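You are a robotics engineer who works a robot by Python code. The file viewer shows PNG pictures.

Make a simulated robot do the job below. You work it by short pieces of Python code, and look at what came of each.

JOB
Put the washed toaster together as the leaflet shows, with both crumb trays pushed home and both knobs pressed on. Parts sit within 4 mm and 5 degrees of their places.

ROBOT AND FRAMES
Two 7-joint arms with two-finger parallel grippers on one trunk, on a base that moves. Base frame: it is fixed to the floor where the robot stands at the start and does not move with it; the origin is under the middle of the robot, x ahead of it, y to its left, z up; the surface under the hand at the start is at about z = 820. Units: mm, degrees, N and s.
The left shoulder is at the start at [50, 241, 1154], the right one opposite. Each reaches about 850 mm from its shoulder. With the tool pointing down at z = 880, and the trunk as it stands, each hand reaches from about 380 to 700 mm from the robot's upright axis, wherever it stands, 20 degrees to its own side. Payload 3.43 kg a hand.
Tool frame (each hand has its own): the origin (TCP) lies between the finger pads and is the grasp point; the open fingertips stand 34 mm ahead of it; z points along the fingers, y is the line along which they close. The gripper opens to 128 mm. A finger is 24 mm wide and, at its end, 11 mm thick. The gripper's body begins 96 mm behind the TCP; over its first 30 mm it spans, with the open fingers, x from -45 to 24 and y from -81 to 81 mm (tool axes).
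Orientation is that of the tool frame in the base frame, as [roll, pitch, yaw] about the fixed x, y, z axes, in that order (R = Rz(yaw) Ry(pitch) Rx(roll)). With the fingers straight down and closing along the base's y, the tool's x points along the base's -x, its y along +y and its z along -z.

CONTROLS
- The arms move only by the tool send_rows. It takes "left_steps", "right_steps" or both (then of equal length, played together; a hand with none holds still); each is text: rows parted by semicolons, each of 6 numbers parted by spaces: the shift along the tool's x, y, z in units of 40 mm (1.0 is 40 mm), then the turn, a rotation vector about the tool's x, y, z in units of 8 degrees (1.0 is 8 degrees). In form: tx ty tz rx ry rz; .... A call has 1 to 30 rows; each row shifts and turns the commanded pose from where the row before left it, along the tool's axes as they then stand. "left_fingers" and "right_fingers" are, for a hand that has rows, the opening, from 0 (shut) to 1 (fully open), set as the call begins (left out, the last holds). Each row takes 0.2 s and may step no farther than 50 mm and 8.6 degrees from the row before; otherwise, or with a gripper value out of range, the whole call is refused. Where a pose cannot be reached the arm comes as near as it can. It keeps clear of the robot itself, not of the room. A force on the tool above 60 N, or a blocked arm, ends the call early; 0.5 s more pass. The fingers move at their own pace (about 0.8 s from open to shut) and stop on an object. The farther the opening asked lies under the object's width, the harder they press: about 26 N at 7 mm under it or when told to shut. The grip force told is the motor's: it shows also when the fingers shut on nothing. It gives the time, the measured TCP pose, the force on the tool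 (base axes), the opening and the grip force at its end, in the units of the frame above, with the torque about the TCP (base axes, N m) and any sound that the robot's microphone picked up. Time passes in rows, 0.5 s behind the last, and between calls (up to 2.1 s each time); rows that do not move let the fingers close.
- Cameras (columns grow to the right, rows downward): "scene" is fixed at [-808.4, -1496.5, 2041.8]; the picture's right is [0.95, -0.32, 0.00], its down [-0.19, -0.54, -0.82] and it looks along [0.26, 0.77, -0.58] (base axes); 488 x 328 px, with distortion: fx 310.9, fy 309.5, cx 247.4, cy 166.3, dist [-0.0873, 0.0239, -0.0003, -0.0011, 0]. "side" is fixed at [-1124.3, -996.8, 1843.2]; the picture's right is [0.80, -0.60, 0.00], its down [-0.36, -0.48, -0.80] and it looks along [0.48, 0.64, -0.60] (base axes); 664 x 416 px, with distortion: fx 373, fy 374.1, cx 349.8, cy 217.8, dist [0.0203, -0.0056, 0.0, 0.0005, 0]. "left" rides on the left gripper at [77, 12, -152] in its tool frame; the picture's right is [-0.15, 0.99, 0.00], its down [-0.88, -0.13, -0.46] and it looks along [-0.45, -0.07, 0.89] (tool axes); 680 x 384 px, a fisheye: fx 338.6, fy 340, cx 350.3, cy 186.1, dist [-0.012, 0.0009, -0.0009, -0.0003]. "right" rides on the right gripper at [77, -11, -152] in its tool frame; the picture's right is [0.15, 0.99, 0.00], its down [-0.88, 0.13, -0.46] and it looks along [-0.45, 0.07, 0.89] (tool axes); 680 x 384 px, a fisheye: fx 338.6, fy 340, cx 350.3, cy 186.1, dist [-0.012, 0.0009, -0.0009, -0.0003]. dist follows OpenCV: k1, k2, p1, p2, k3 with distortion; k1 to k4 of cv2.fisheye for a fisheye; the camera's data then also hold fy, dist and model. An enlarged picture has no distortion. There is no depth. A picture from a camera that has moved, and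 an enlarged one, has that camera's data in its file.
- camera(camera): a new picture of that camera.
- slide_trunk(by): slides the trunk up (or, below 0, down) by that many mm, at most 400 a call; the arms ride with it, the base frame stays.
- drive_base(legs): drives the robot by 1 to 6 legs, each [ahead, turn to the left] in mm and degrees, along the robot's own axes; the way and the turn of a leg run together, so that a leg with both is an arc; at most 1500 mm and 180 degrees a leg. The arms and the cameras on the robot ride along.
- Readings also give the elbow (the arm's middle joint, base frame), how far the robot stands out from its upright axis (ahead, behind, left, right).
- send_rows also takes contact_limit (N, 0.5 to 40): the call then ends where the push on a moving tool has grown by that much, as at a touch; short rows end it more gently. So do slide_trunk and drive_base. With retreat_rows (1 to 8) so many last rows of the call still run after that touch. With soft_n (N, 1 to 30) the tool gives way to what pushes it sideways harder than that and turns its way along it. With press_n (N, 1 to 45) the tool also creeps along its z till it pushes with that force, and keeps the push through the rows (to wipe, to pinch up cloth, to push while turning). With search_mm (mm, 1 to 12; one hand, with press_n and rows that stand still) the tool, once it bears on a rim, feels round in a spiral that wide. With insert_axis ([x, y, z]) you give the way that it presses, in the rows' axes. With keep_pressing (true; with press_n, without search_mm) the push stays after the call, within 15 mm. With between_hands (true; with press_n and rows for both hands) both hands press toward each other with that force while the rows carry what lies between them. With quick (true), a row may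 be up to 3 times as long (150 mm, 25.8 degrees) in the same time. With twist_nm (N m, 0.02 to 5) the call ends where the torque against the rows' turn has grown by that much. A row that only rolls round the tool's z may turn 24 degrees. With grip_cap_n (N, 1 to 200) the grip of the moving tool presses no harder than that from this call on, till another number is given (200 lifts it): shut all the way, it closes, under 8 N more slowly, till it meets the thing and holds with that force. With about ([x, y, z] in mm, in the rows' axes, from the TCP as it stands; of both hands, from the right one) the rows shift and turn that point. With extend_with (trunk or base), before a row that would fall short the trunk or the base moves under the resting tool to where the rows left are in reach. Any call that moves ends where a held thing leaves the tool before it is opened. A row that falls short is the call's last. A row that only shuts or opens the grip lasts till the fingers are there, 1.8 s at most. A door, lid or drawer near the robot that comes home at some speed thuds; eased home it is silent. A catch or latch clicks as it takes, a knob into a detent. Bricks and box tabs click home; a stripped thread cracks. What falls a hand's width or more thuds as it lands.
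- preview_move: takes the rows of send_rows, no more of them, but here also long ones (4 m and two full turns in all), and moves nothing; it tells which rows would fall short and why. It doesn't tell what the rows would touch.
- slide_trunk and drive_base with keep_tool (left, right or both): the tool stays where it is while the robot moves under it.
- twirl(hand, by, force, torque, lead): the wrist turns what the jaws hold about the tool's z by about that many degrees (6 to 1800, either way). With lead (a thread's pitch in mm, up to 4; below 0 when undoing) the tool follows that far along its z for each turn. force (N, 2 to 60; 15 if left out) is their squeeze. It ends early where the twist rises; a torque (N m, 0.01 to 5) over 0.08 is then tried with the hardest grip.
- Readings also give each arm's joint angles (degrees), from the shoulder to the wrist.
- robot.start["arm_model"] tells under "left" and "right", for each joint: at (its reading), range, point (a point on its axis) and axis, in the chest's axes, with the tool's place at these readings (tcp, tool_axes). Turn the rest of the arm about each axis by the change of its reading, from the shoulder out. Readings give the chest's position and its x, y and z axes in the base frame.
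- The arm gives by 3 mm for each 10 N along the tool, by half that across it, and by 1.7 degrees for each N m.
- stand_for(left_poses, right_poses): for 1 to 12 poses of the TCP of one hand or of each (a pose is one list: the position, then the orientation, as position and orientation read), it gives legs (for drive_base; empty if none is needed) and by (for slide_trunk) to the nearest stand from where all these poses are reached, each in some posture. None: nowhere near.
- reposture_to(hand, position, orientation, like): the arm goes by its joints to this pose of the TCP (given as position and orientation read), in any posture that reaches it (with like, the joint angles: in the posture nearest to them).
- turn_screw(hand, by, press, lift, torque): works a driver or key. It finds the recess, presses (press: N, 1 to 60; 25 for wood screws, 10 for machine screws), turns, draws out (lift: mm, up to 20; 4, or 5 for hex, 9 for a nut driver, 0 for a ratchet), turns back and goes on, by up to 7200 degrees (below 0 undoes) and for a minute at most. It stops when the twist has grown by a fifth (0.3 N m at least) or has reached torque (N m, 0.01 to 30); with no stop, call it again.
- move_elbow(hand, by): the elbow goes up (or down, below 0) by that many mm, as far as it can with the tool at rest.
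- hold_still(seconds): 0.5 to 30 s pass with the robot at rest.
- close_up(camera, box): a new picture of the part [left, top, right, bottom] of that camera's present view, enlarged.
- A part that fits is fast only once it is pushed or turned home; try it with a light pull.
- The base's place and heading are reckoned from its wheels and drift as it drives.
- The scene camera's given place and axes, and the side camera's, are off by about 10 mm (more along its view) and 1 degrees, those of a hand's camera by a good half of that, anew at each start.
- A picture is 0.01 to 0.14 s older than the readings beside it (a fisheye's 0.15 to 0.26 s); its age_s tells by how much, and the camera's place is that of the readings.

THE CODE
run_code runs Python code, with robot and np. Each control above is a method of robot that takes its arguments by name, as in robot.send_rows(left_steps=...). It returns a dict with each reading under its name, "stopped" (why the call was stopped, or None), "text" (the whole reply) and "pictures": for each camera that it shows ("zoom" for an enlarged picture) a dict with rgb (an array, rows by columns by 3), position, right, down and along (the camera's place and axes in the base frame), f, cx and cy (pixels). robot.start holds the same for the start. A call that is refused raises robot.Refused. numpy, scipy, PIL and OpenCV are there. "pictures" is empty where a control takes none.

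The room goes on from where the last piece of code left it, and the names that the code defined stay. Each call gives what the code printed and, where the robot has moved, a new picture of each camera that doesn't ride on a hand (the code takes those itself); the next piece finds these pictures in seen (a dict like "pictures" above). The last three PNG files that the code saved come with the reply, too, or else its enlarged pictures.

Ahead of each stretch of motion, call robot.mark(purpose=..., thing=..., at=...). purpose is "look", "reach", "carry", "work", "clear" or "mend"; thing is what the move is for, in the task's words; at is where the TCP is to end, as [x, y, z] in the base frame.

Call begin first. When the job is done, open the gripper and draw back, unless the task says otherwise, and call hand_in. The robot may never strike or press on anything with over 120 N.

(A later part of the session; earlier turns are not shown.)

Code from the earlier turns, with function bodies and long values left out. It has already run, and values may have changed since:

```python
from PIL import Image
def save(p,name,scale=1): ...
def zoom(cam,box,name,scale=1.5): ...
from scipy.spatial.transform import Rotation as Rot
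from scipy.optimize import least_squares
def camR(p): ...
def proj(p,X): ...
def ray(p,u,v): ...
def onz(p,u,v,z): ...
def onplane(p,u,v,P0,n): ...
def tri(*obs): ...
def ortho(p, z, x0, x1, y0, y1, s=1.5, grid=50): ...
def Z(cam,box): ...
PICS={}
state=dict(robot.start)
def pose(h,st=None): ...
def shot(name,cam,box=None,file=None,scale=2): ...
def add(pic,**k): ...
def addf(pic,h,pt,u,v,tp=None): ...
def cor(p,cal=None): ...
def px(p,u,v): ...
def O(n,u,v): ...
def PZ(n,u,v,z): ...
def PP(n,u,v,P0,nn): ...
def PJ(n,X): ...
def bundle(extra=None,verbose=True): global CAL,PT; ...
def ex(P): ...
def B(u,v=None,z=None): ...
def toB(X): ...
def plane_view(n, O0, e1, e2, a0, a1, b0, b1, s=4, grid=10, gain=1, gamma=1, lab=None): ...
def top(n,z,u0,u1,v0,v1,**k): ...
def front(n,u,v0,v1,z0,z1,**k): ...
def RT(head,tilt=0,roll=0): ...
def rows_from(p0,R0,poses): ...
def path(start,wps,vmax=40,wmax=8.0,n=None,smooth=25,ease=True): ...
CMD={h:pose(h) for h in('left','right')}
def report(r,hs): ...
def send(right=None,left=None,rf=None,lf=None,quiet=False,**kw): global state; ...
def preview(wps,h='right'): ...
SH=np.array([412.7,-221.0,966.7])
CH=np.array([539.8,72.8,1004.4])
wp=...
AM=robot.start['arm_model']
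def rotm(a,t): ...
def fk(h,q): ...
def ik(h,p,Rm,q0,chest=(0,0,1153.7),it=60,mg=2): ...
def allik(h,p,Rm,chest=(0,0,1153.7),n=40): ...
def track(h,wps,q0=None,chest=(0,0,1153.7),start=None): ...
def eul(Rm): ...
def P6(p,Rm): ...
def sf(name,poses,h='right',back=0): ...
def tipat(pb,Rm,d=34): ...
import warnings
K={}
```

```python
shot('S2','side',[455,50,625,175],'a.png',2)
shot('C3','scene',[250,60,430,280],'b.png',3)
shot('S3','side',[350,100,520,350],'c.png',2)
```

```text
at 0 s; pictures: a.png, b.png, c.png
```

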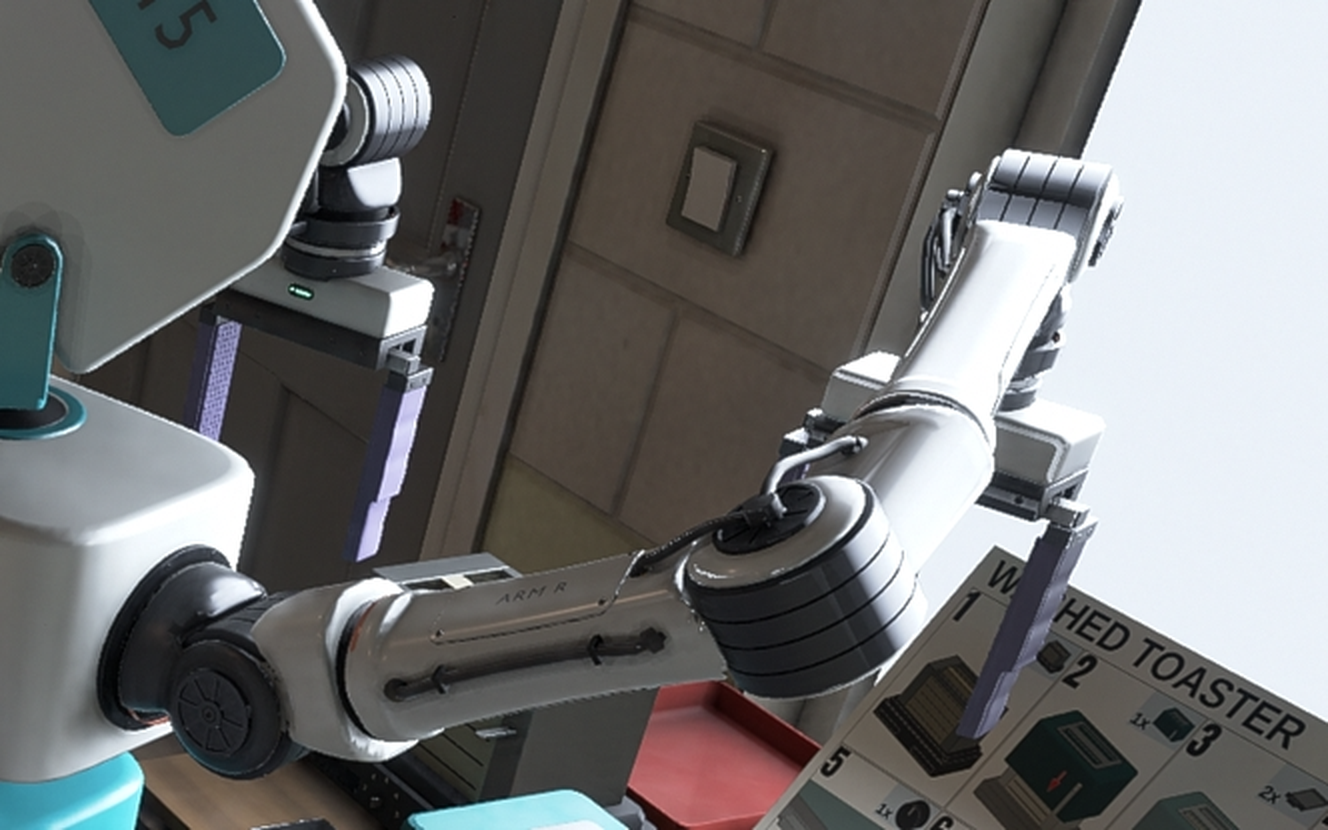

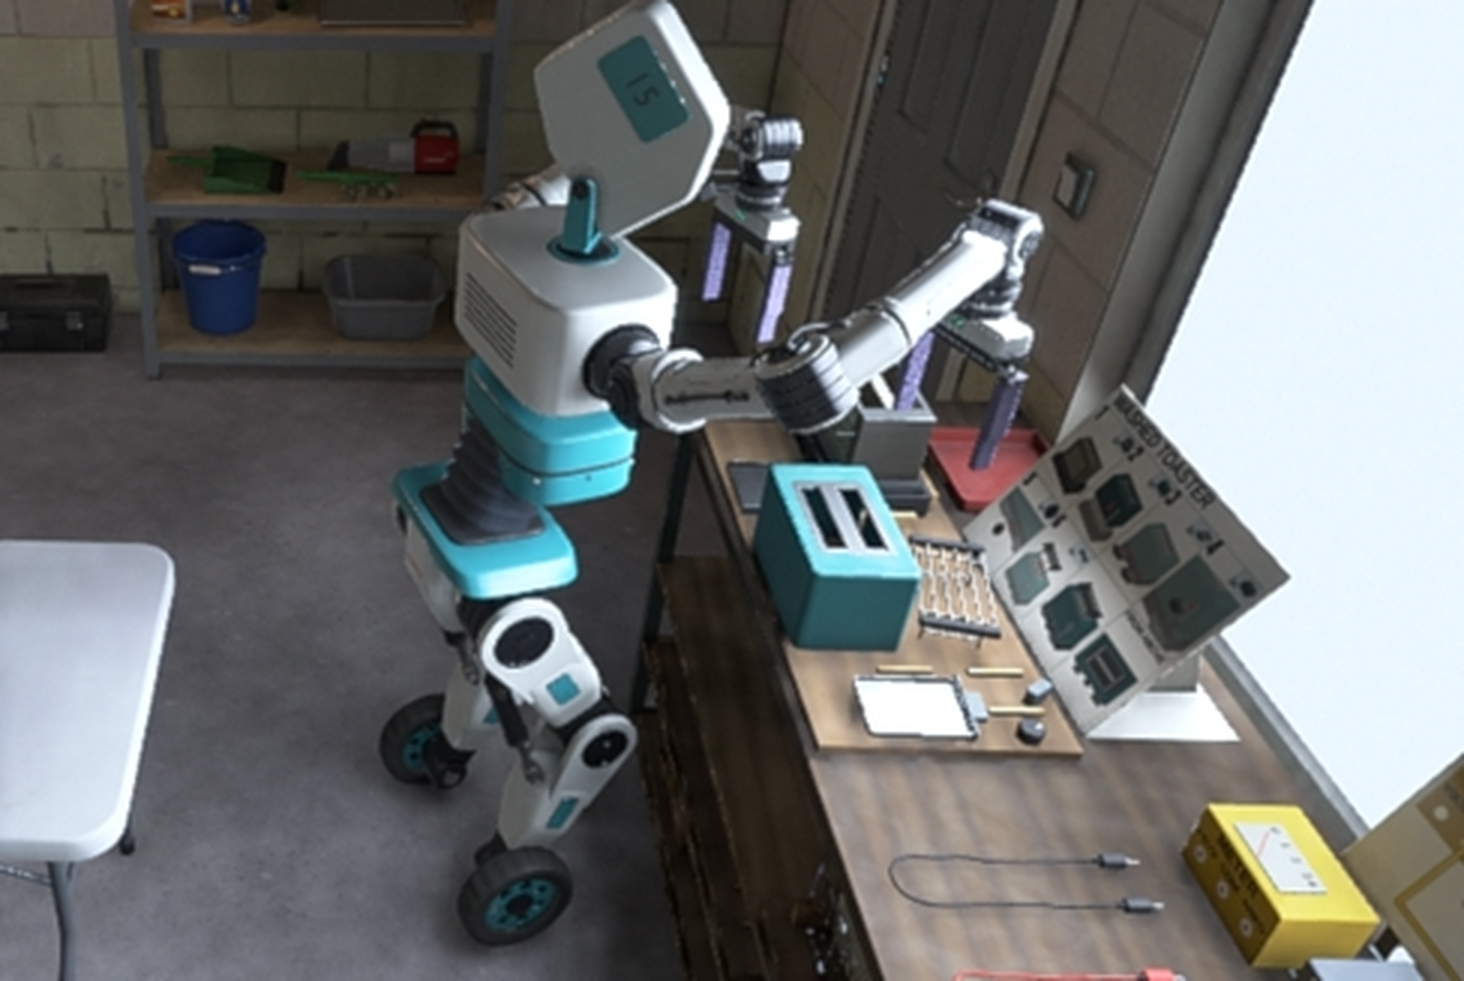

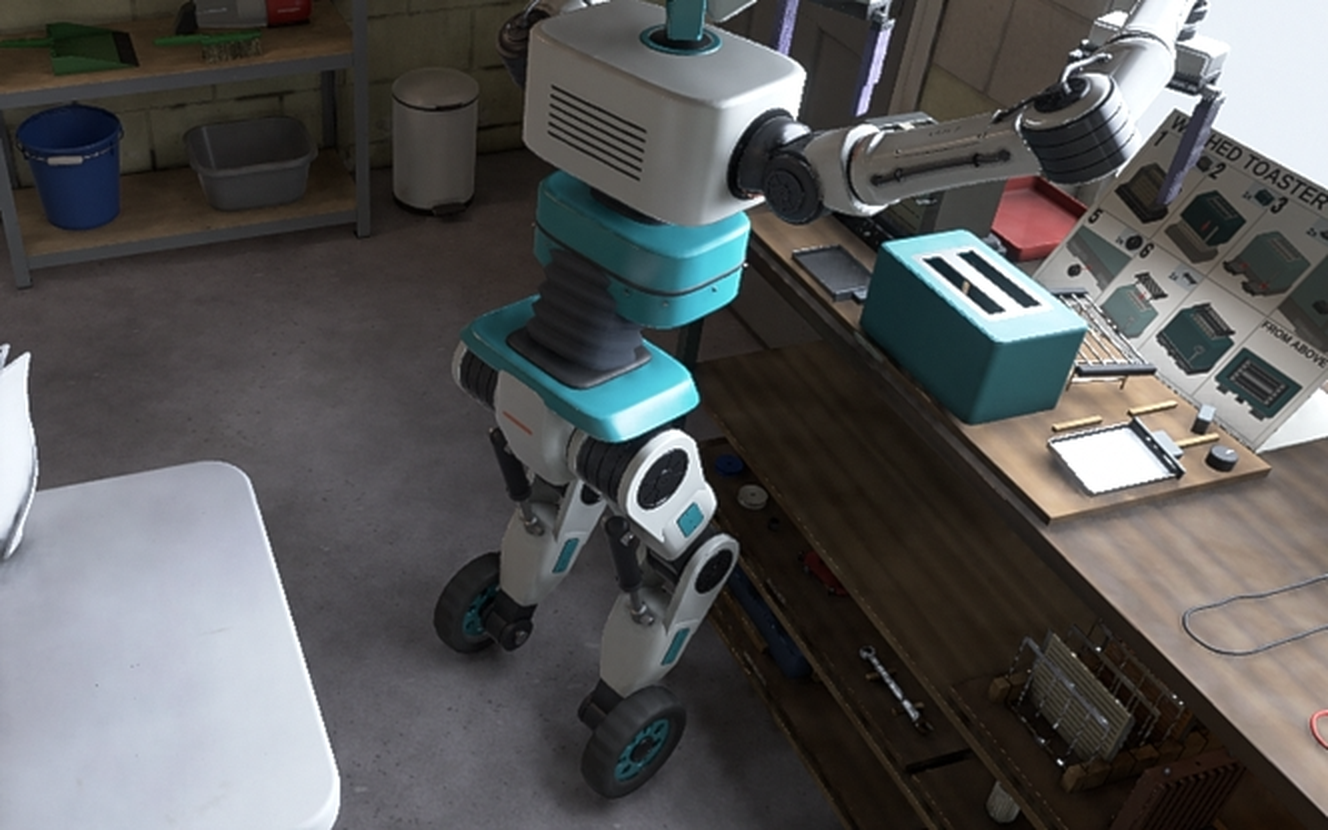

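```python
def torso_d(P):  # rough distance to trunk (chest frame)
    d=np.abs(P-[-5,0,-110])-[125,160,200]; return np.linalg.norm(np.maximum(d,0),axis=-1)+np.minimum(d.max(-1),0)
def ik2(h,p,Rm,q0,st):
    Rb=Rot.from_euler('z',st[2],degrees=True).as_matrix(); c=np.array([st[0],st[1],st[3]]); p=(p-c)@Rb; Rm=Rb.T@Rm
    lim=np.array(AM[h]['range'])
    def res(q):
        t,Rt,pts,ax=fk(h,q); m=np.minimum(q-lim[:,0],lim[:,1]-q)
        S=np.array([pts[1]*.4+pts[3]*.6,pts[3],(pts[3]+pts[5])/2,pts[5],pts[5]*.5+t*.5,t+Rt@[77,0,-152]])
        return np.r_[p-t,200*Rot.from_matrix(Rm@Rt.T).as_rotvec(),(q-q0)*.02,np.maximum(0,18-m)*.04,np.maximum(0,80-torso_d(S))*.02]
    s=least_squares(res,np.clip(q0,lim[:,0]+.6,lim[:,1]-.6),bounds=(lim[:,0]+.5,lim[:,1]-.5),max_nfev=25); q=s.x
    t,Rt,pts,ax=fk(h,q); S=np.array([pts[1]*.4+pts[3]*.6,pts[3],(pts[3]+pts[5])/2,pts[5],t+Rt@[77,0,-152]])
    return q,np.linalg.norm(s.fun[:6]),Rb@pts[3]+c,torso_d(S).min()
def track2(h,wps,q,st=(0,0,0,1153.7),start=None):
    q=np.array(q,float); s=start or wps[0]
    for w in wps:
        em=0;dm=1e3;mm=99; lim=np.array(AM[h]['range'])
        for p,Rm in path(s,[w],ease=False,vmax=60,wmax=14):
            q,e,el,d=ik2(h,p,Rm,q,st); em=max(em,e); dm=min(dm,d); mm=min(mm,np.minimum(q-lim[:,0],lim[:,1]-q).min())
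        print(np.round(toB(w[0])),np.round(q),'err %.0f torso %.0f margin %.0f'%(em,dm,mm),'elbowB',np.round(toB(el))); s=w
    return q
wp=[(B(SH+[0,0,110]),RT(-90)),(B(SH+[0,0,10]),RT(-90)),(B(SH+[0,0,110]),RT(-90)),(B(SH+[20,20,200]),RT(-150)),(B(490,-90,1170),RT(-210)),(B(CH+[0,0,165]),RT(-270)),(B(CH+[0,0,15]),RT(-270)),(B(CH+[0,0,80]),RT(-270))]
t2a=[(B(540,-250,1080),RT(-220,10)),tipat([555,-455,900],RT(180,20)),tipat([535,-455,842],RT(180,20)),tipat([520,-440,950],RT(180,20))]
print('A'); q=track2('right',wp+t2a,[150,77,-120,124,-64,104,-25])
for back in (-120,-180):
    print('B',back)
    q2=track2('right',[t2a[-1],tipat([400,-200,950],RT(90,20)),tipat([310,100,900],RT(0,20)),tipat([315,146,848],RT(0,20)),tipat([455,146,848],RT(0,20)),tipat([400,100,930],RT(0,20)),tipat([385,-90,900],RT(90,35,180)),tipat([385,-62,842],RT(90,35,180)),tipat([315,0,850],RT(0,35,180)),tipat([455,0,850],RT(0,35,180))],q,st=(back,0,0,1153.7))
```

```text
A
[ 413. -221. 1077.] [ 153.   78. -124.  124.  -65.  107.  -24.] err 0 torso 247 margin 8 elbowB [ 279. -474. 1219.]
[ 413. -221.  977.] [ 142.   85. -130.  131.  -80.   96.  -24.] err 0 torso 247 margin 13 elbowB [ 272. -484. 1178.]
[ 413. -221. 1077.] [ 154.   78. -125.  124.  -65.  106.  -24.] err 0 torso 247 margin 9 elbowB [ 279. -474. 1220.]
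[ 433. -201. 1167.] [ 158.   64. -124.  108.  -55.  110.   32.] err 0 torso 244 margin 5 elbowB [ 288. -439. 1290.]
[ 490.  -90. 1170.] [ 150.   39. -129.   91.  -47.   95.   88.] err 0 torso 196 margin 9 elbowB [ 321. -335. 1364.]
[ 540.   73. 1169.] [ 135.    9. -130.   56.  -38.   95.  144.] err 0 torso 125 margin 17 elbowB [ 354. -160. 1364.]
[ 540.   73. 1019.] [ 126.   15. -130.   76.  -48.   75.  153.] err 0 torso 133 margin 17 elbowB [ 392. -181. 1320.]
[ 540.   73. 1084.] [ 130.   14. -128.   70.  -45.   84.  150.] err 0 torso 141 margin 18 elbowB [ 378. -180. 1339.]
[ 540. -250. 1080.] [ 141.   65. -130.   86.  -61.  102.   77.] err 0 torso 163 margin 13 elbowB [ 320. -432. 1258.]
[ 567. -455.  932.] [ 112.   67. -131.   49.  -71.  101.   -2.] err 0 torso 249 margin 11 elbowB [ 351. -424. 1193.]
[ 547. -455.  874.] [ 107.   71. -129.   56.  -72.   94.    1.] err 0 torso 252 margin 17 elbowB [ 337. -440. 1174.]
[ 532. -440.  982.] [ 127.   75. -131.   65.  -77.  110.    7.] err 0 torso 258 margin 5 elbowB [ 312. -456. 1201.]
B -120
[ 532. -440.  982.] [  99.   41. -130.    8.  -61.  110.  -16.] err 10 torso 210 margin 5 elbowB [ 313. -345. 1180.]
[ 400. -212.  982.] [ 133.   77. -129.  109.  -67.   75.  137.] err 0 torso 222 margin 8 elbowB [ 188. -506. 1201.]
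[298. 100. 932.] [ 134.   -7. -133.  105.  111.  -49.  112.] err 136 torso 90 margin 1 elbowB [ 216. -122. 1356.]
[303. 146. 880.] [ 119.  -10. -129.   93.  101.  -56.  115.] err 0 torso 94 margin 13 elbowB [ 248.  -89. 1287.]
[443. 146. 880.] [ 107.   -3. -129.   68.  102.  -60.   88.] err 0 torso 112 margin 16 elbowB [ 287. -114. 1231.]
[388. 100. 962.] [ 123.    6. -126.   91.  104.  -63.   97.] err 0 torso 127 margin 19 elbowB [ 274. -170. 1311.]
[ 385. -110.  928.] [ 119.   71. -130.  113.  117.  -47.  137.] err 0 torso 142 margin 17 elbowB [ 219. -484. 1197.]
[385. -82. 870.] [ 108.   64. -130.  111.  114.  -36.  138.] err 0 torso 245 margin 17 elbowB [ 250. -455. 1187.]
[295.  -0. 878.] [  6. -10. -38. 129. 143. 114.  35.] err 142 torso 15 margin 1 elbowB [  42. -172.  854.]
[435.  -0. 878.] [ 24.  -5. -22. 109. 160. 106.  33.] err 0 torso 50 margin 1 elbowB [ 139. -167.  880.]
B -180
[ 532. -440.  982.] [  99.   38. -131.    8.  -59.  104.  -12.] err 42 torso 204 margin 6 elbowB [ 262. -349. 1183.]
[ 400. -212.  982.] [ 127.   65. -130.   95.  -61.   70.  131.] err 26 torso 202 margin 5 elbowB [ 172. -487. 1231.]
[298. 100. 932.] [ 125.   -4. -132.   92.  109.  -55.  102.] err 119 torso 105 margin 1 elbowB [ 193. -148. 1321.]
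[303. 146. 880.] [ 112.   -9. -129.   79.  102.  -59.  103.] err 0 torso 107 margin 14 elbowB [ 207. -111. 1258.]
[443. 146. 880.] [  98.   -8. -125.   44.  103.  -65.   72.] err 0 torso 117 margin 15 elbowB [ 225. -108. 1184.]
[388. 100. 962.] [ 115.    4. -123.   75.  103.  -67.   86.] err 0 torso 128 margin 22 elbowB [ 231. -175. 1276.]
[ 385. -110.  928.] [ 114.   61. -127.   99.  127.  -47.  129.] err 0 torso 144 margin 20 elbowB [ 199. -464. 1209.]
[385. -82. 870.] [ 105.   55. -128.   97.  127.  -38.  128.] err 0 torso 232 margin 19 elbowB [ 223. -435. 1191.]
[295.  -0. 878.] [ 19.  -5. -36. 119. 156. 114.  43.] err 125 torso 59 margin 1 elbowB [  58. -196.  868.]
[435.  -0. 878.] [ 32.  -8. -18.  95. 161.  99.  32.] err 0 torso 60 margin 3 elbowB [ 112. -165.  904.]
at 0 s; pictures: none, as the robot has not moved
```

```python
def full(cam):
    return cor(shot('_f',cam))
def look(name,cam,pb,size,file=None,scale=2):
    p=full(cam); X=B(pb); c=proj(p,X); h=size/2*p['f']/np.linalg.norm(X-p['position']); H,W=p['rgb'].shape[:2]
    h=max(h,5); box=[np.clip(c[0]-h,0,W-8),np.clip(c[1]-h,0,H-8),np.clip(c[0]+h,8,W),np.clip(c[1]+h,8,H)]
    if cam=='scene' or cam=='side': box[1]=c[1]-h*.63; box[3]=c[1]+h*.63
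    return shot(name,cam,box,file,scale)
def tile(names,file,gamma=1,w=680):
    ims=[]
    for n in names:
        a=PICS[n]['rgb']; g=gamma[len(ims)] if isinstance(gamma,(list,tuple)) else gamma
        a=((a/255)**g*255).astype(np.uint8); PICS[n]['scale']=w/a.shape[1]; ims.append(Image.fromarray(a).resize((w,int(round(a.shape[0]*w/a.shape[1]))),Image.LANCZOS))
    im=Image.new('RGB',(w*len(ims),max(i.height for i in ims)))
    for i,x in enumerate(ims): im.paste(x,(w*i,0))
    im.save(file)
look('Llev','left',[470,-17,965],70); look('Rlev','right',[470,-17,965],70); look('Slev','side',[470,-17,965],110); look('Clev','scene',[470,-17,965],110)
look('Lsh','left',[465,73,856],80); look('Rsh','right',[465,73,856],80); look('Ssh','side',[465,73,856],110)
tile(['Llev','Rlev'],'a.png',.6); tile(['Lsh','Rsh'],'b.png',.5); tile(['Slev','Ssh'],'c.png',.6)
for hd,tl in [(-30,25),(-40,25),(-50,25),(-40,15)]:
    print(hd,tl); track2('left',[pose('left'),(B(300,200,1120),RT(0,8)),(B(335,335,1000),RT(hd,tl))],state['left_joint angles'])
```

```text
-30 25
[ 300.   51. 1157.] [125.   3. -80.  91. -55.  99. -86.] err 0 torso 115 margin 16 elbowB [ 201.  329. 1333.]
[ 300.  200. 1120.] [ 119.   31.  -81.  114.  -65.   97. -114.] err 0 torso 123 margin 17 elbowB [ 137.  463. 1288.]
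[ 335.  335. 1000.] [  86.   65.  -73.  123.  -88.   77. -171.] err 0 torso 157 margin 1 elbowB [   7.  551. 1149.]
-40 25
[ 300.   51. 1157.] [125.   3. -80.  91. -55.  99. -86.] err 0 torso 115 margin 16 elbowB [ 201.  329. 1333.]
[ 300.  200. 1120.] [ 119.   31.  -81.  114.  -65.   97. -114.] err 0 torso 123 margin 17 elbowB [ 137.  463. 1288.]
[ 335.  335. 1000.] [  83.   62.  -69.  125.  -90.   81. -171.] err 29 torso 160 margin 1 elbowB [  22.  548. 1141.]
-50 25
[ 300.   51. 1157.] [125.   3. -80.  91. -55.  99. -86.] err 0 torso 115 margin 16 elbowB [ 201.  329. 1333.]
[ 300.  200. 1120.] [ 119.   31.  -81.  114.  -65.   97. -114.] err 0 torso 123 margin 17 elbowB [ 137.  463. 1288.]
[ 335.  335. 1000.] [  92.   61.  -79.  127.  -90.   79. -171.] err 57 torso 163 margin 1 elbowB [  28.  547. 1163.]
-40 15
[ 300.   51. 1157.] [125.   3. -80.  91. -55.  99. -86.] err 0 torso 115 margin 16 elbowB [ 201.  329. 1333.]
[ 300.  200. 1120.] [ 119.   31.  -81.  114.  -65.   97. -114.] err 0 torso 123 margin 17 elbowB [ 137.  463. 1288.]
[ 335.  335. 1000.] [  80.   53.  -63.  119.  -90.   96. -171.] err 22 torso 164 margin 1 elbowB [  65.  536. 1129.]
at 0 s; pictures: a.png, b.png, c.png
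```

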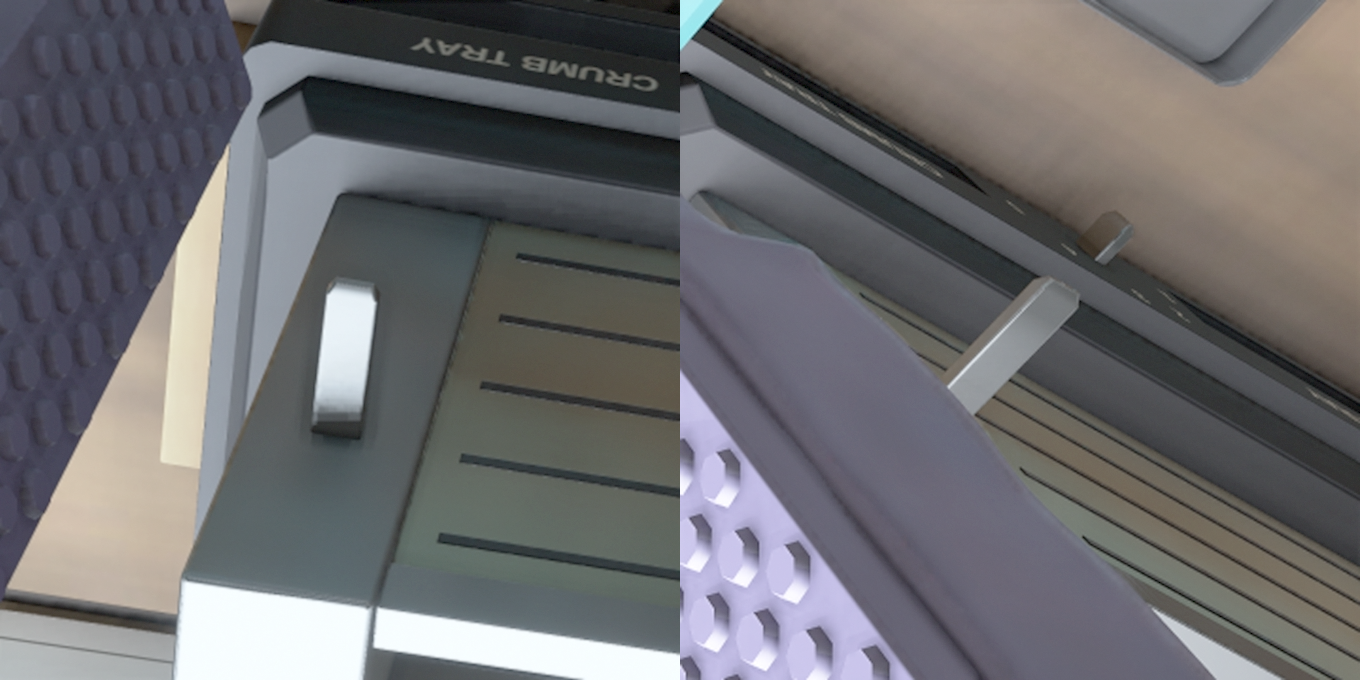

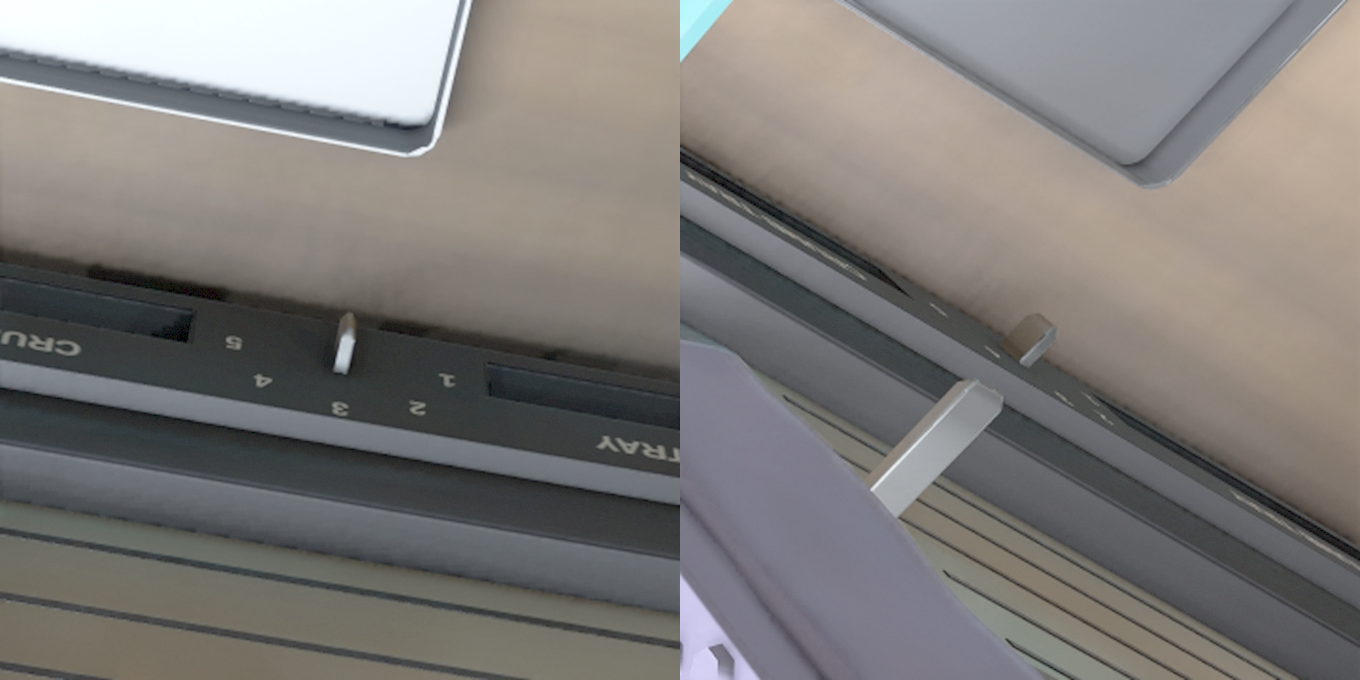

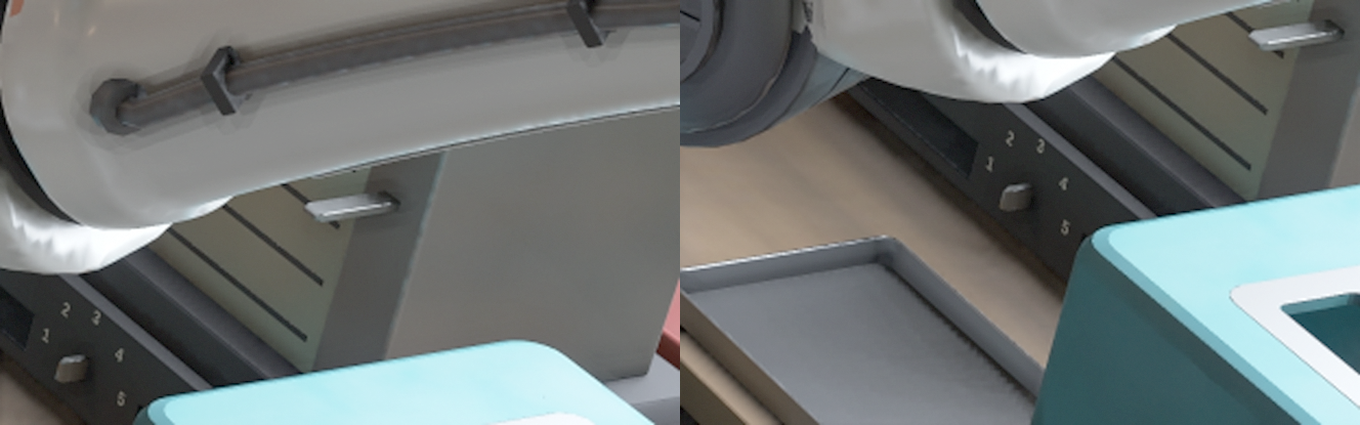

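```python
LP=(B(430,385,1010),RT(-65,22,-55))
lw=[(B(330,230,1130),RT(0,8,0)),LP]
track2('left',[pose('left')]+lw,state['left_joint angles']); preview(lw,'left')
def virt(h,tp):
    p=full(h); t0,R0=pose(h); t,Rm=tp; D=Rm@R0.T; q=dict(p); q['position']=t+D@(p['position']-t0)
    for k in('right','down','along'): q[k]=D@p[k]
    return q
for back in (0,150):
    vp=virt('left',(LP[0]-[back,0,0],LP[1])); print(toB(vp['position']),proj(vp,B([[470,73,856],[470,190,850],[455,-17,965],[540,73,1100]])).round().tolist())
PG=(B(SH+[0,0,85]),RT(-90))
qg,e,el,d=ik2('right',*PG,np.array([150,78,-124,124,-65,105,-24.]),(0,0,0,1153.7)); print(qg,e)
q0=np.array(state['right_joint angles'])
for s in np.linspace(0,1,11):
    t,Rt,pts,ax=fk('right',q0+(qg-q0)*s); print(toB(t+[0,0,1153.7]),np.round(Rt[:,2],2),toB(pts[3]+[0,0,1153.7]))
```

```text
[ 300.   51. 1157.] [125.   3. -80.  91. -55.  99. -86.] err 0 torso 115 margin 16 elbowB [ 201.  329. 1333.]
[ 330.  230. 1130.] [ 120.   33.  -85.  107.  -66.   98. -123.] err 0 torso 132 margin 16 elbowB [ 128.  468. 1291.]
[ 430.  385. 1010.] [  76.   41.  -53.   81.  -88.  101. -171.] err 1 torso 202 margin 1 elbowB [ 121.  507. 1107.]
every row is in reach
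[ 334.9  448.  1123.9] [[189.0, 162.0], [253.0, 144.0], [106.0, 212.0], [120.0, 343.0]]
[ 194.3  395.7 1123.9] [[265.0, 233.0], [337.0, 227.0], [184.0, 281.0], [221.0, 405.0]]
[ 152.    80.1 -127.4  126.1  -68.1  103.8  -24.3] 0.00270484560052319
[ 467.9 -297.2 1181.8] [ 0. -0. -1.] [ 233.8 -454.2 1313.5]
[ 452.7 -330.2 1163.1] [ 0.   0.1 -1. ] [ 207.  -477.5 1289.2]
[ 440.2 -345.7 1136.7] [ 0.   0.1 -1. ] [ 190.9 -494.8 1258.4]
[ 432.3 -344.1 1108.3] [ 0.   0.2 -1. ] [ 186.3 -505.6 1225.8]
[ 428.5 -328.3 1083.1] [ 0.   0.2 -1. ] [ 192.4 -510.1 1196.2]
[ 426.9 -303.3 1064.2] [ 0.   0.3 -1. ] [ 206.8 -509.1 1173.6]
[ 425.5 -274.8 1052.6] [ 0.   0.3 -1. ] [ 226.3 -504.1 1160.8]
[ 423.2 -248.6 1047.2] [-0.   0.3 -1. ] [ 246.8 -496.7 1158.9]
[ 419.8 -229.1 1046.2] [-0.   0.2 -1. ] [ 264.3 -488.8 1167.8]
[ 416.2 -219.5 1048. ] [-0.   0.1 -1. ] [ 275.1 -481.8 1185.5]
[ 412.7 -221.  1051.7] [-0.  0. -1.] [ 276.7 -477.3 1208.8]
at 0 s; pictures: scene, side
```

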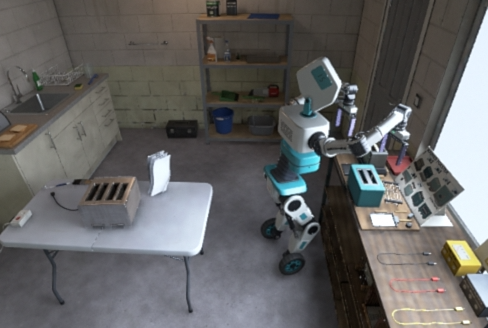

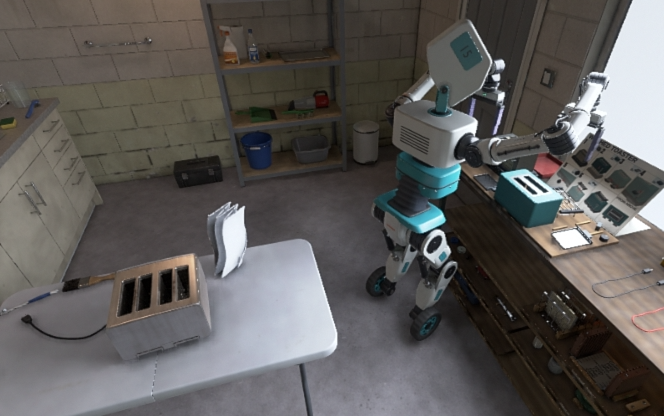

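```python
LP=(B(440,385,1010),RT(-38,38,-30))
lw=[(B(340,230,1130),RT(0,14,0)),LP]
track2('left',[pose('left')]+lw,state['left_joint angles']); rr=preview(lw,'left')
for back in (0,150):
    vp=virt('left',(LP[0]-[back,0,0],LP[1])); print(toB(vp['position']),proj(vp,B([[470,73,856],[470,190,850],[455,-17,965],[540,73,1100]])).round().tolist())
if 'every row' in rr['text']:
    robot.mark(purpose='clear',thing='left hand, out of the way of the toaster shell',at=LP[0].tolist())
    send(left=path(CMD['left'],lw,smooth=80))
    robot.mark(purpose='reach',thing='toaster shell',at=PG[0].tolist())
    state=robot.reposture_to(hand='right',position=PG[0].tolist(),orientation=eul(PG[1]),like=qg.tolist()); CMD['right']=PG; report(state,['right','left'])
    shot('Lf1','left',file='a.png'); shot('Rf1','right',file='b.png')
```

```text
[ 300.   51. 1157.] [125.   3. -80.  91. -55.  99. -86.] err 0 torso 115 margin 16 elbowB [ 201.  329. 1333.]
[ 340.  230. 1130.] [ 118.   35.  -82.  111.  -71.   96. -121.] err 0 torso 129 margin 17 elbowB [ 126.  475. 1282.]
[ 440.  385. 1010.] [  78.   58.  -67.   98.  -81.   68. -171.] err 0 torso 209 margin 1 elbowB [  41.  543. 1125.]
every row is in reach
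[ 307.9  445.2 1079.9] [[169.0, 94.0], [234.0, 73.0], [93.0, 162.0], [130.0, 294.0]]
[ 167.3  392.9 1079.9] [[255.0, 153.0], [327.0, 146.0], [180.0, 213.0], [230.0, 331.0]]
t 2.9 stopped: None
left B [ 440.3  387.3 1009.4] err [ 0.3  2.3 -0.6] [-0.1  0.  -0.3] F [-0.1 -1.   0.1] T [-0.04, 0.01, -0.04] gap 127.9 0.0 q [81.5, 58.6, -71.3, 96.8, -78.7, 66.5, -173.0]
left joints allow a turn about the tool's z of [0.0, -350.0]
chest [-0.4, 1.1, 1153.8]
t 8.2 stopped: None
right B [ 413.5 -217.6 1051.1] err [ 0.8  3.4 -0.6] [-0.6 -0.4  0.9] F [ 1.2  0.5 -1.5] T [-0.0, 0.03, 0.0] gap 127.8 0.1 q [129.3, 81.0, -103.4, 126.4, -70.1, 107.0, -22.9]
left B [ 440.1  386.7 1009.4] err [ 0.1  1.7 -0.6] [-0.1  0.1 -0.2] F [-0.1  0.6 -0.6] T [-0.03, -0.01, 0.01] gap 127.9 0.0 q [81.7, 58.7, -72.1, 97.1, -78.8, 65.9, -172.8]
chest [0.2, 0.9, 1156.5]
at 8 s; pictures: scene, side, a.png, b.png
```

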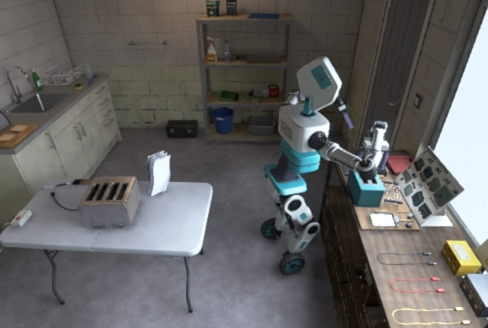

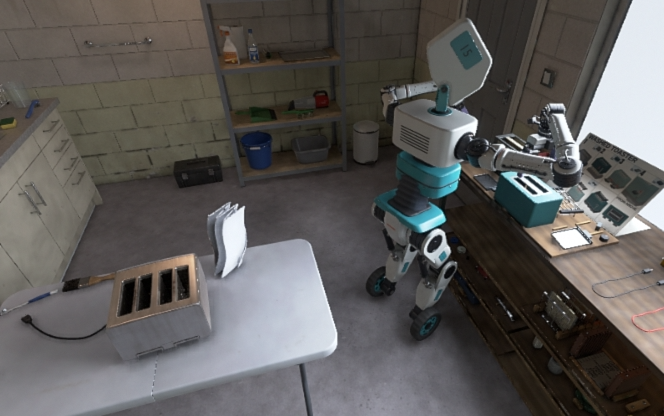

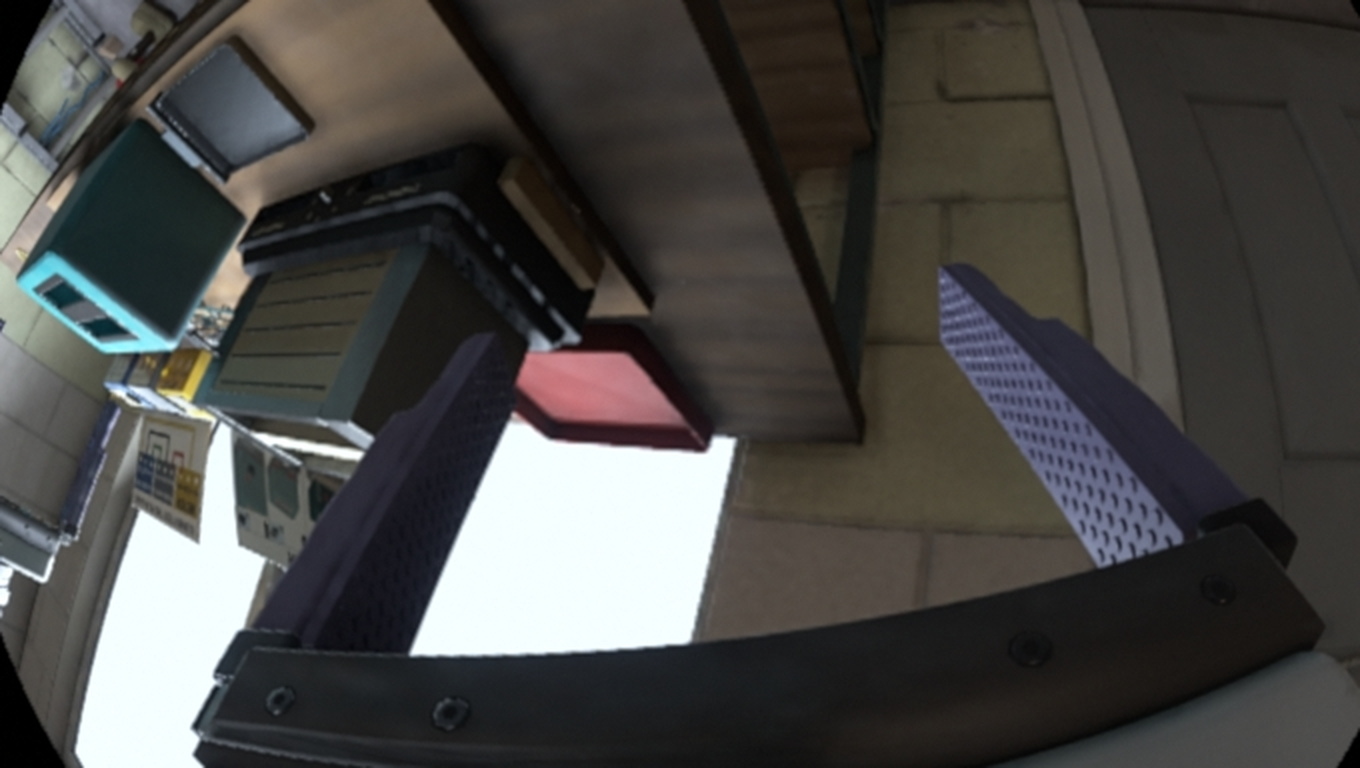

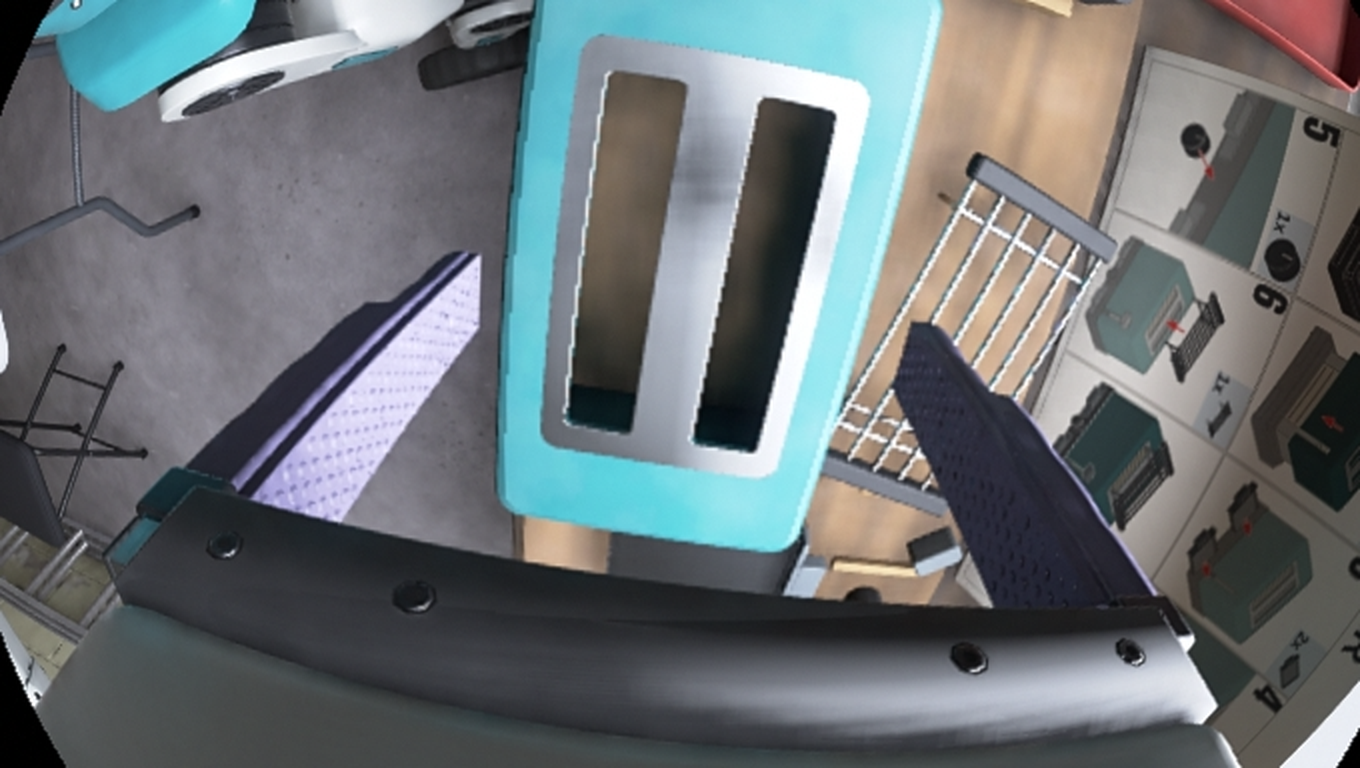

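```python
shot('R5','right',[255,10,455,260],'a.png')
look('L4','left',[490,90,900],300,'b.png')
for n in ['noR','niR','noL','niL','fiR','foR','fiL','foL']: print(n,PJ('R5',PT[n]))
for n in ['cFR','cFL','bNL']: print(n,PJ('L4',PT[n]))
```

```text
noR [ 308.3 1102. ]
niR [ 476.4 1129.3]
noL [398.3 169.5]
niL [609.8 214.8]
fiR [ 622.4 1151.1]
foR [ 783.8 1174.8]
fiL [802.1 247.2]
foL [1007.7  291.1]
cFR [ 514.9 1059.2]
cFL [ 935. 1087.]
bNL [849.8 -16.9]
at 8 s; pictures: a.png, b.png
```

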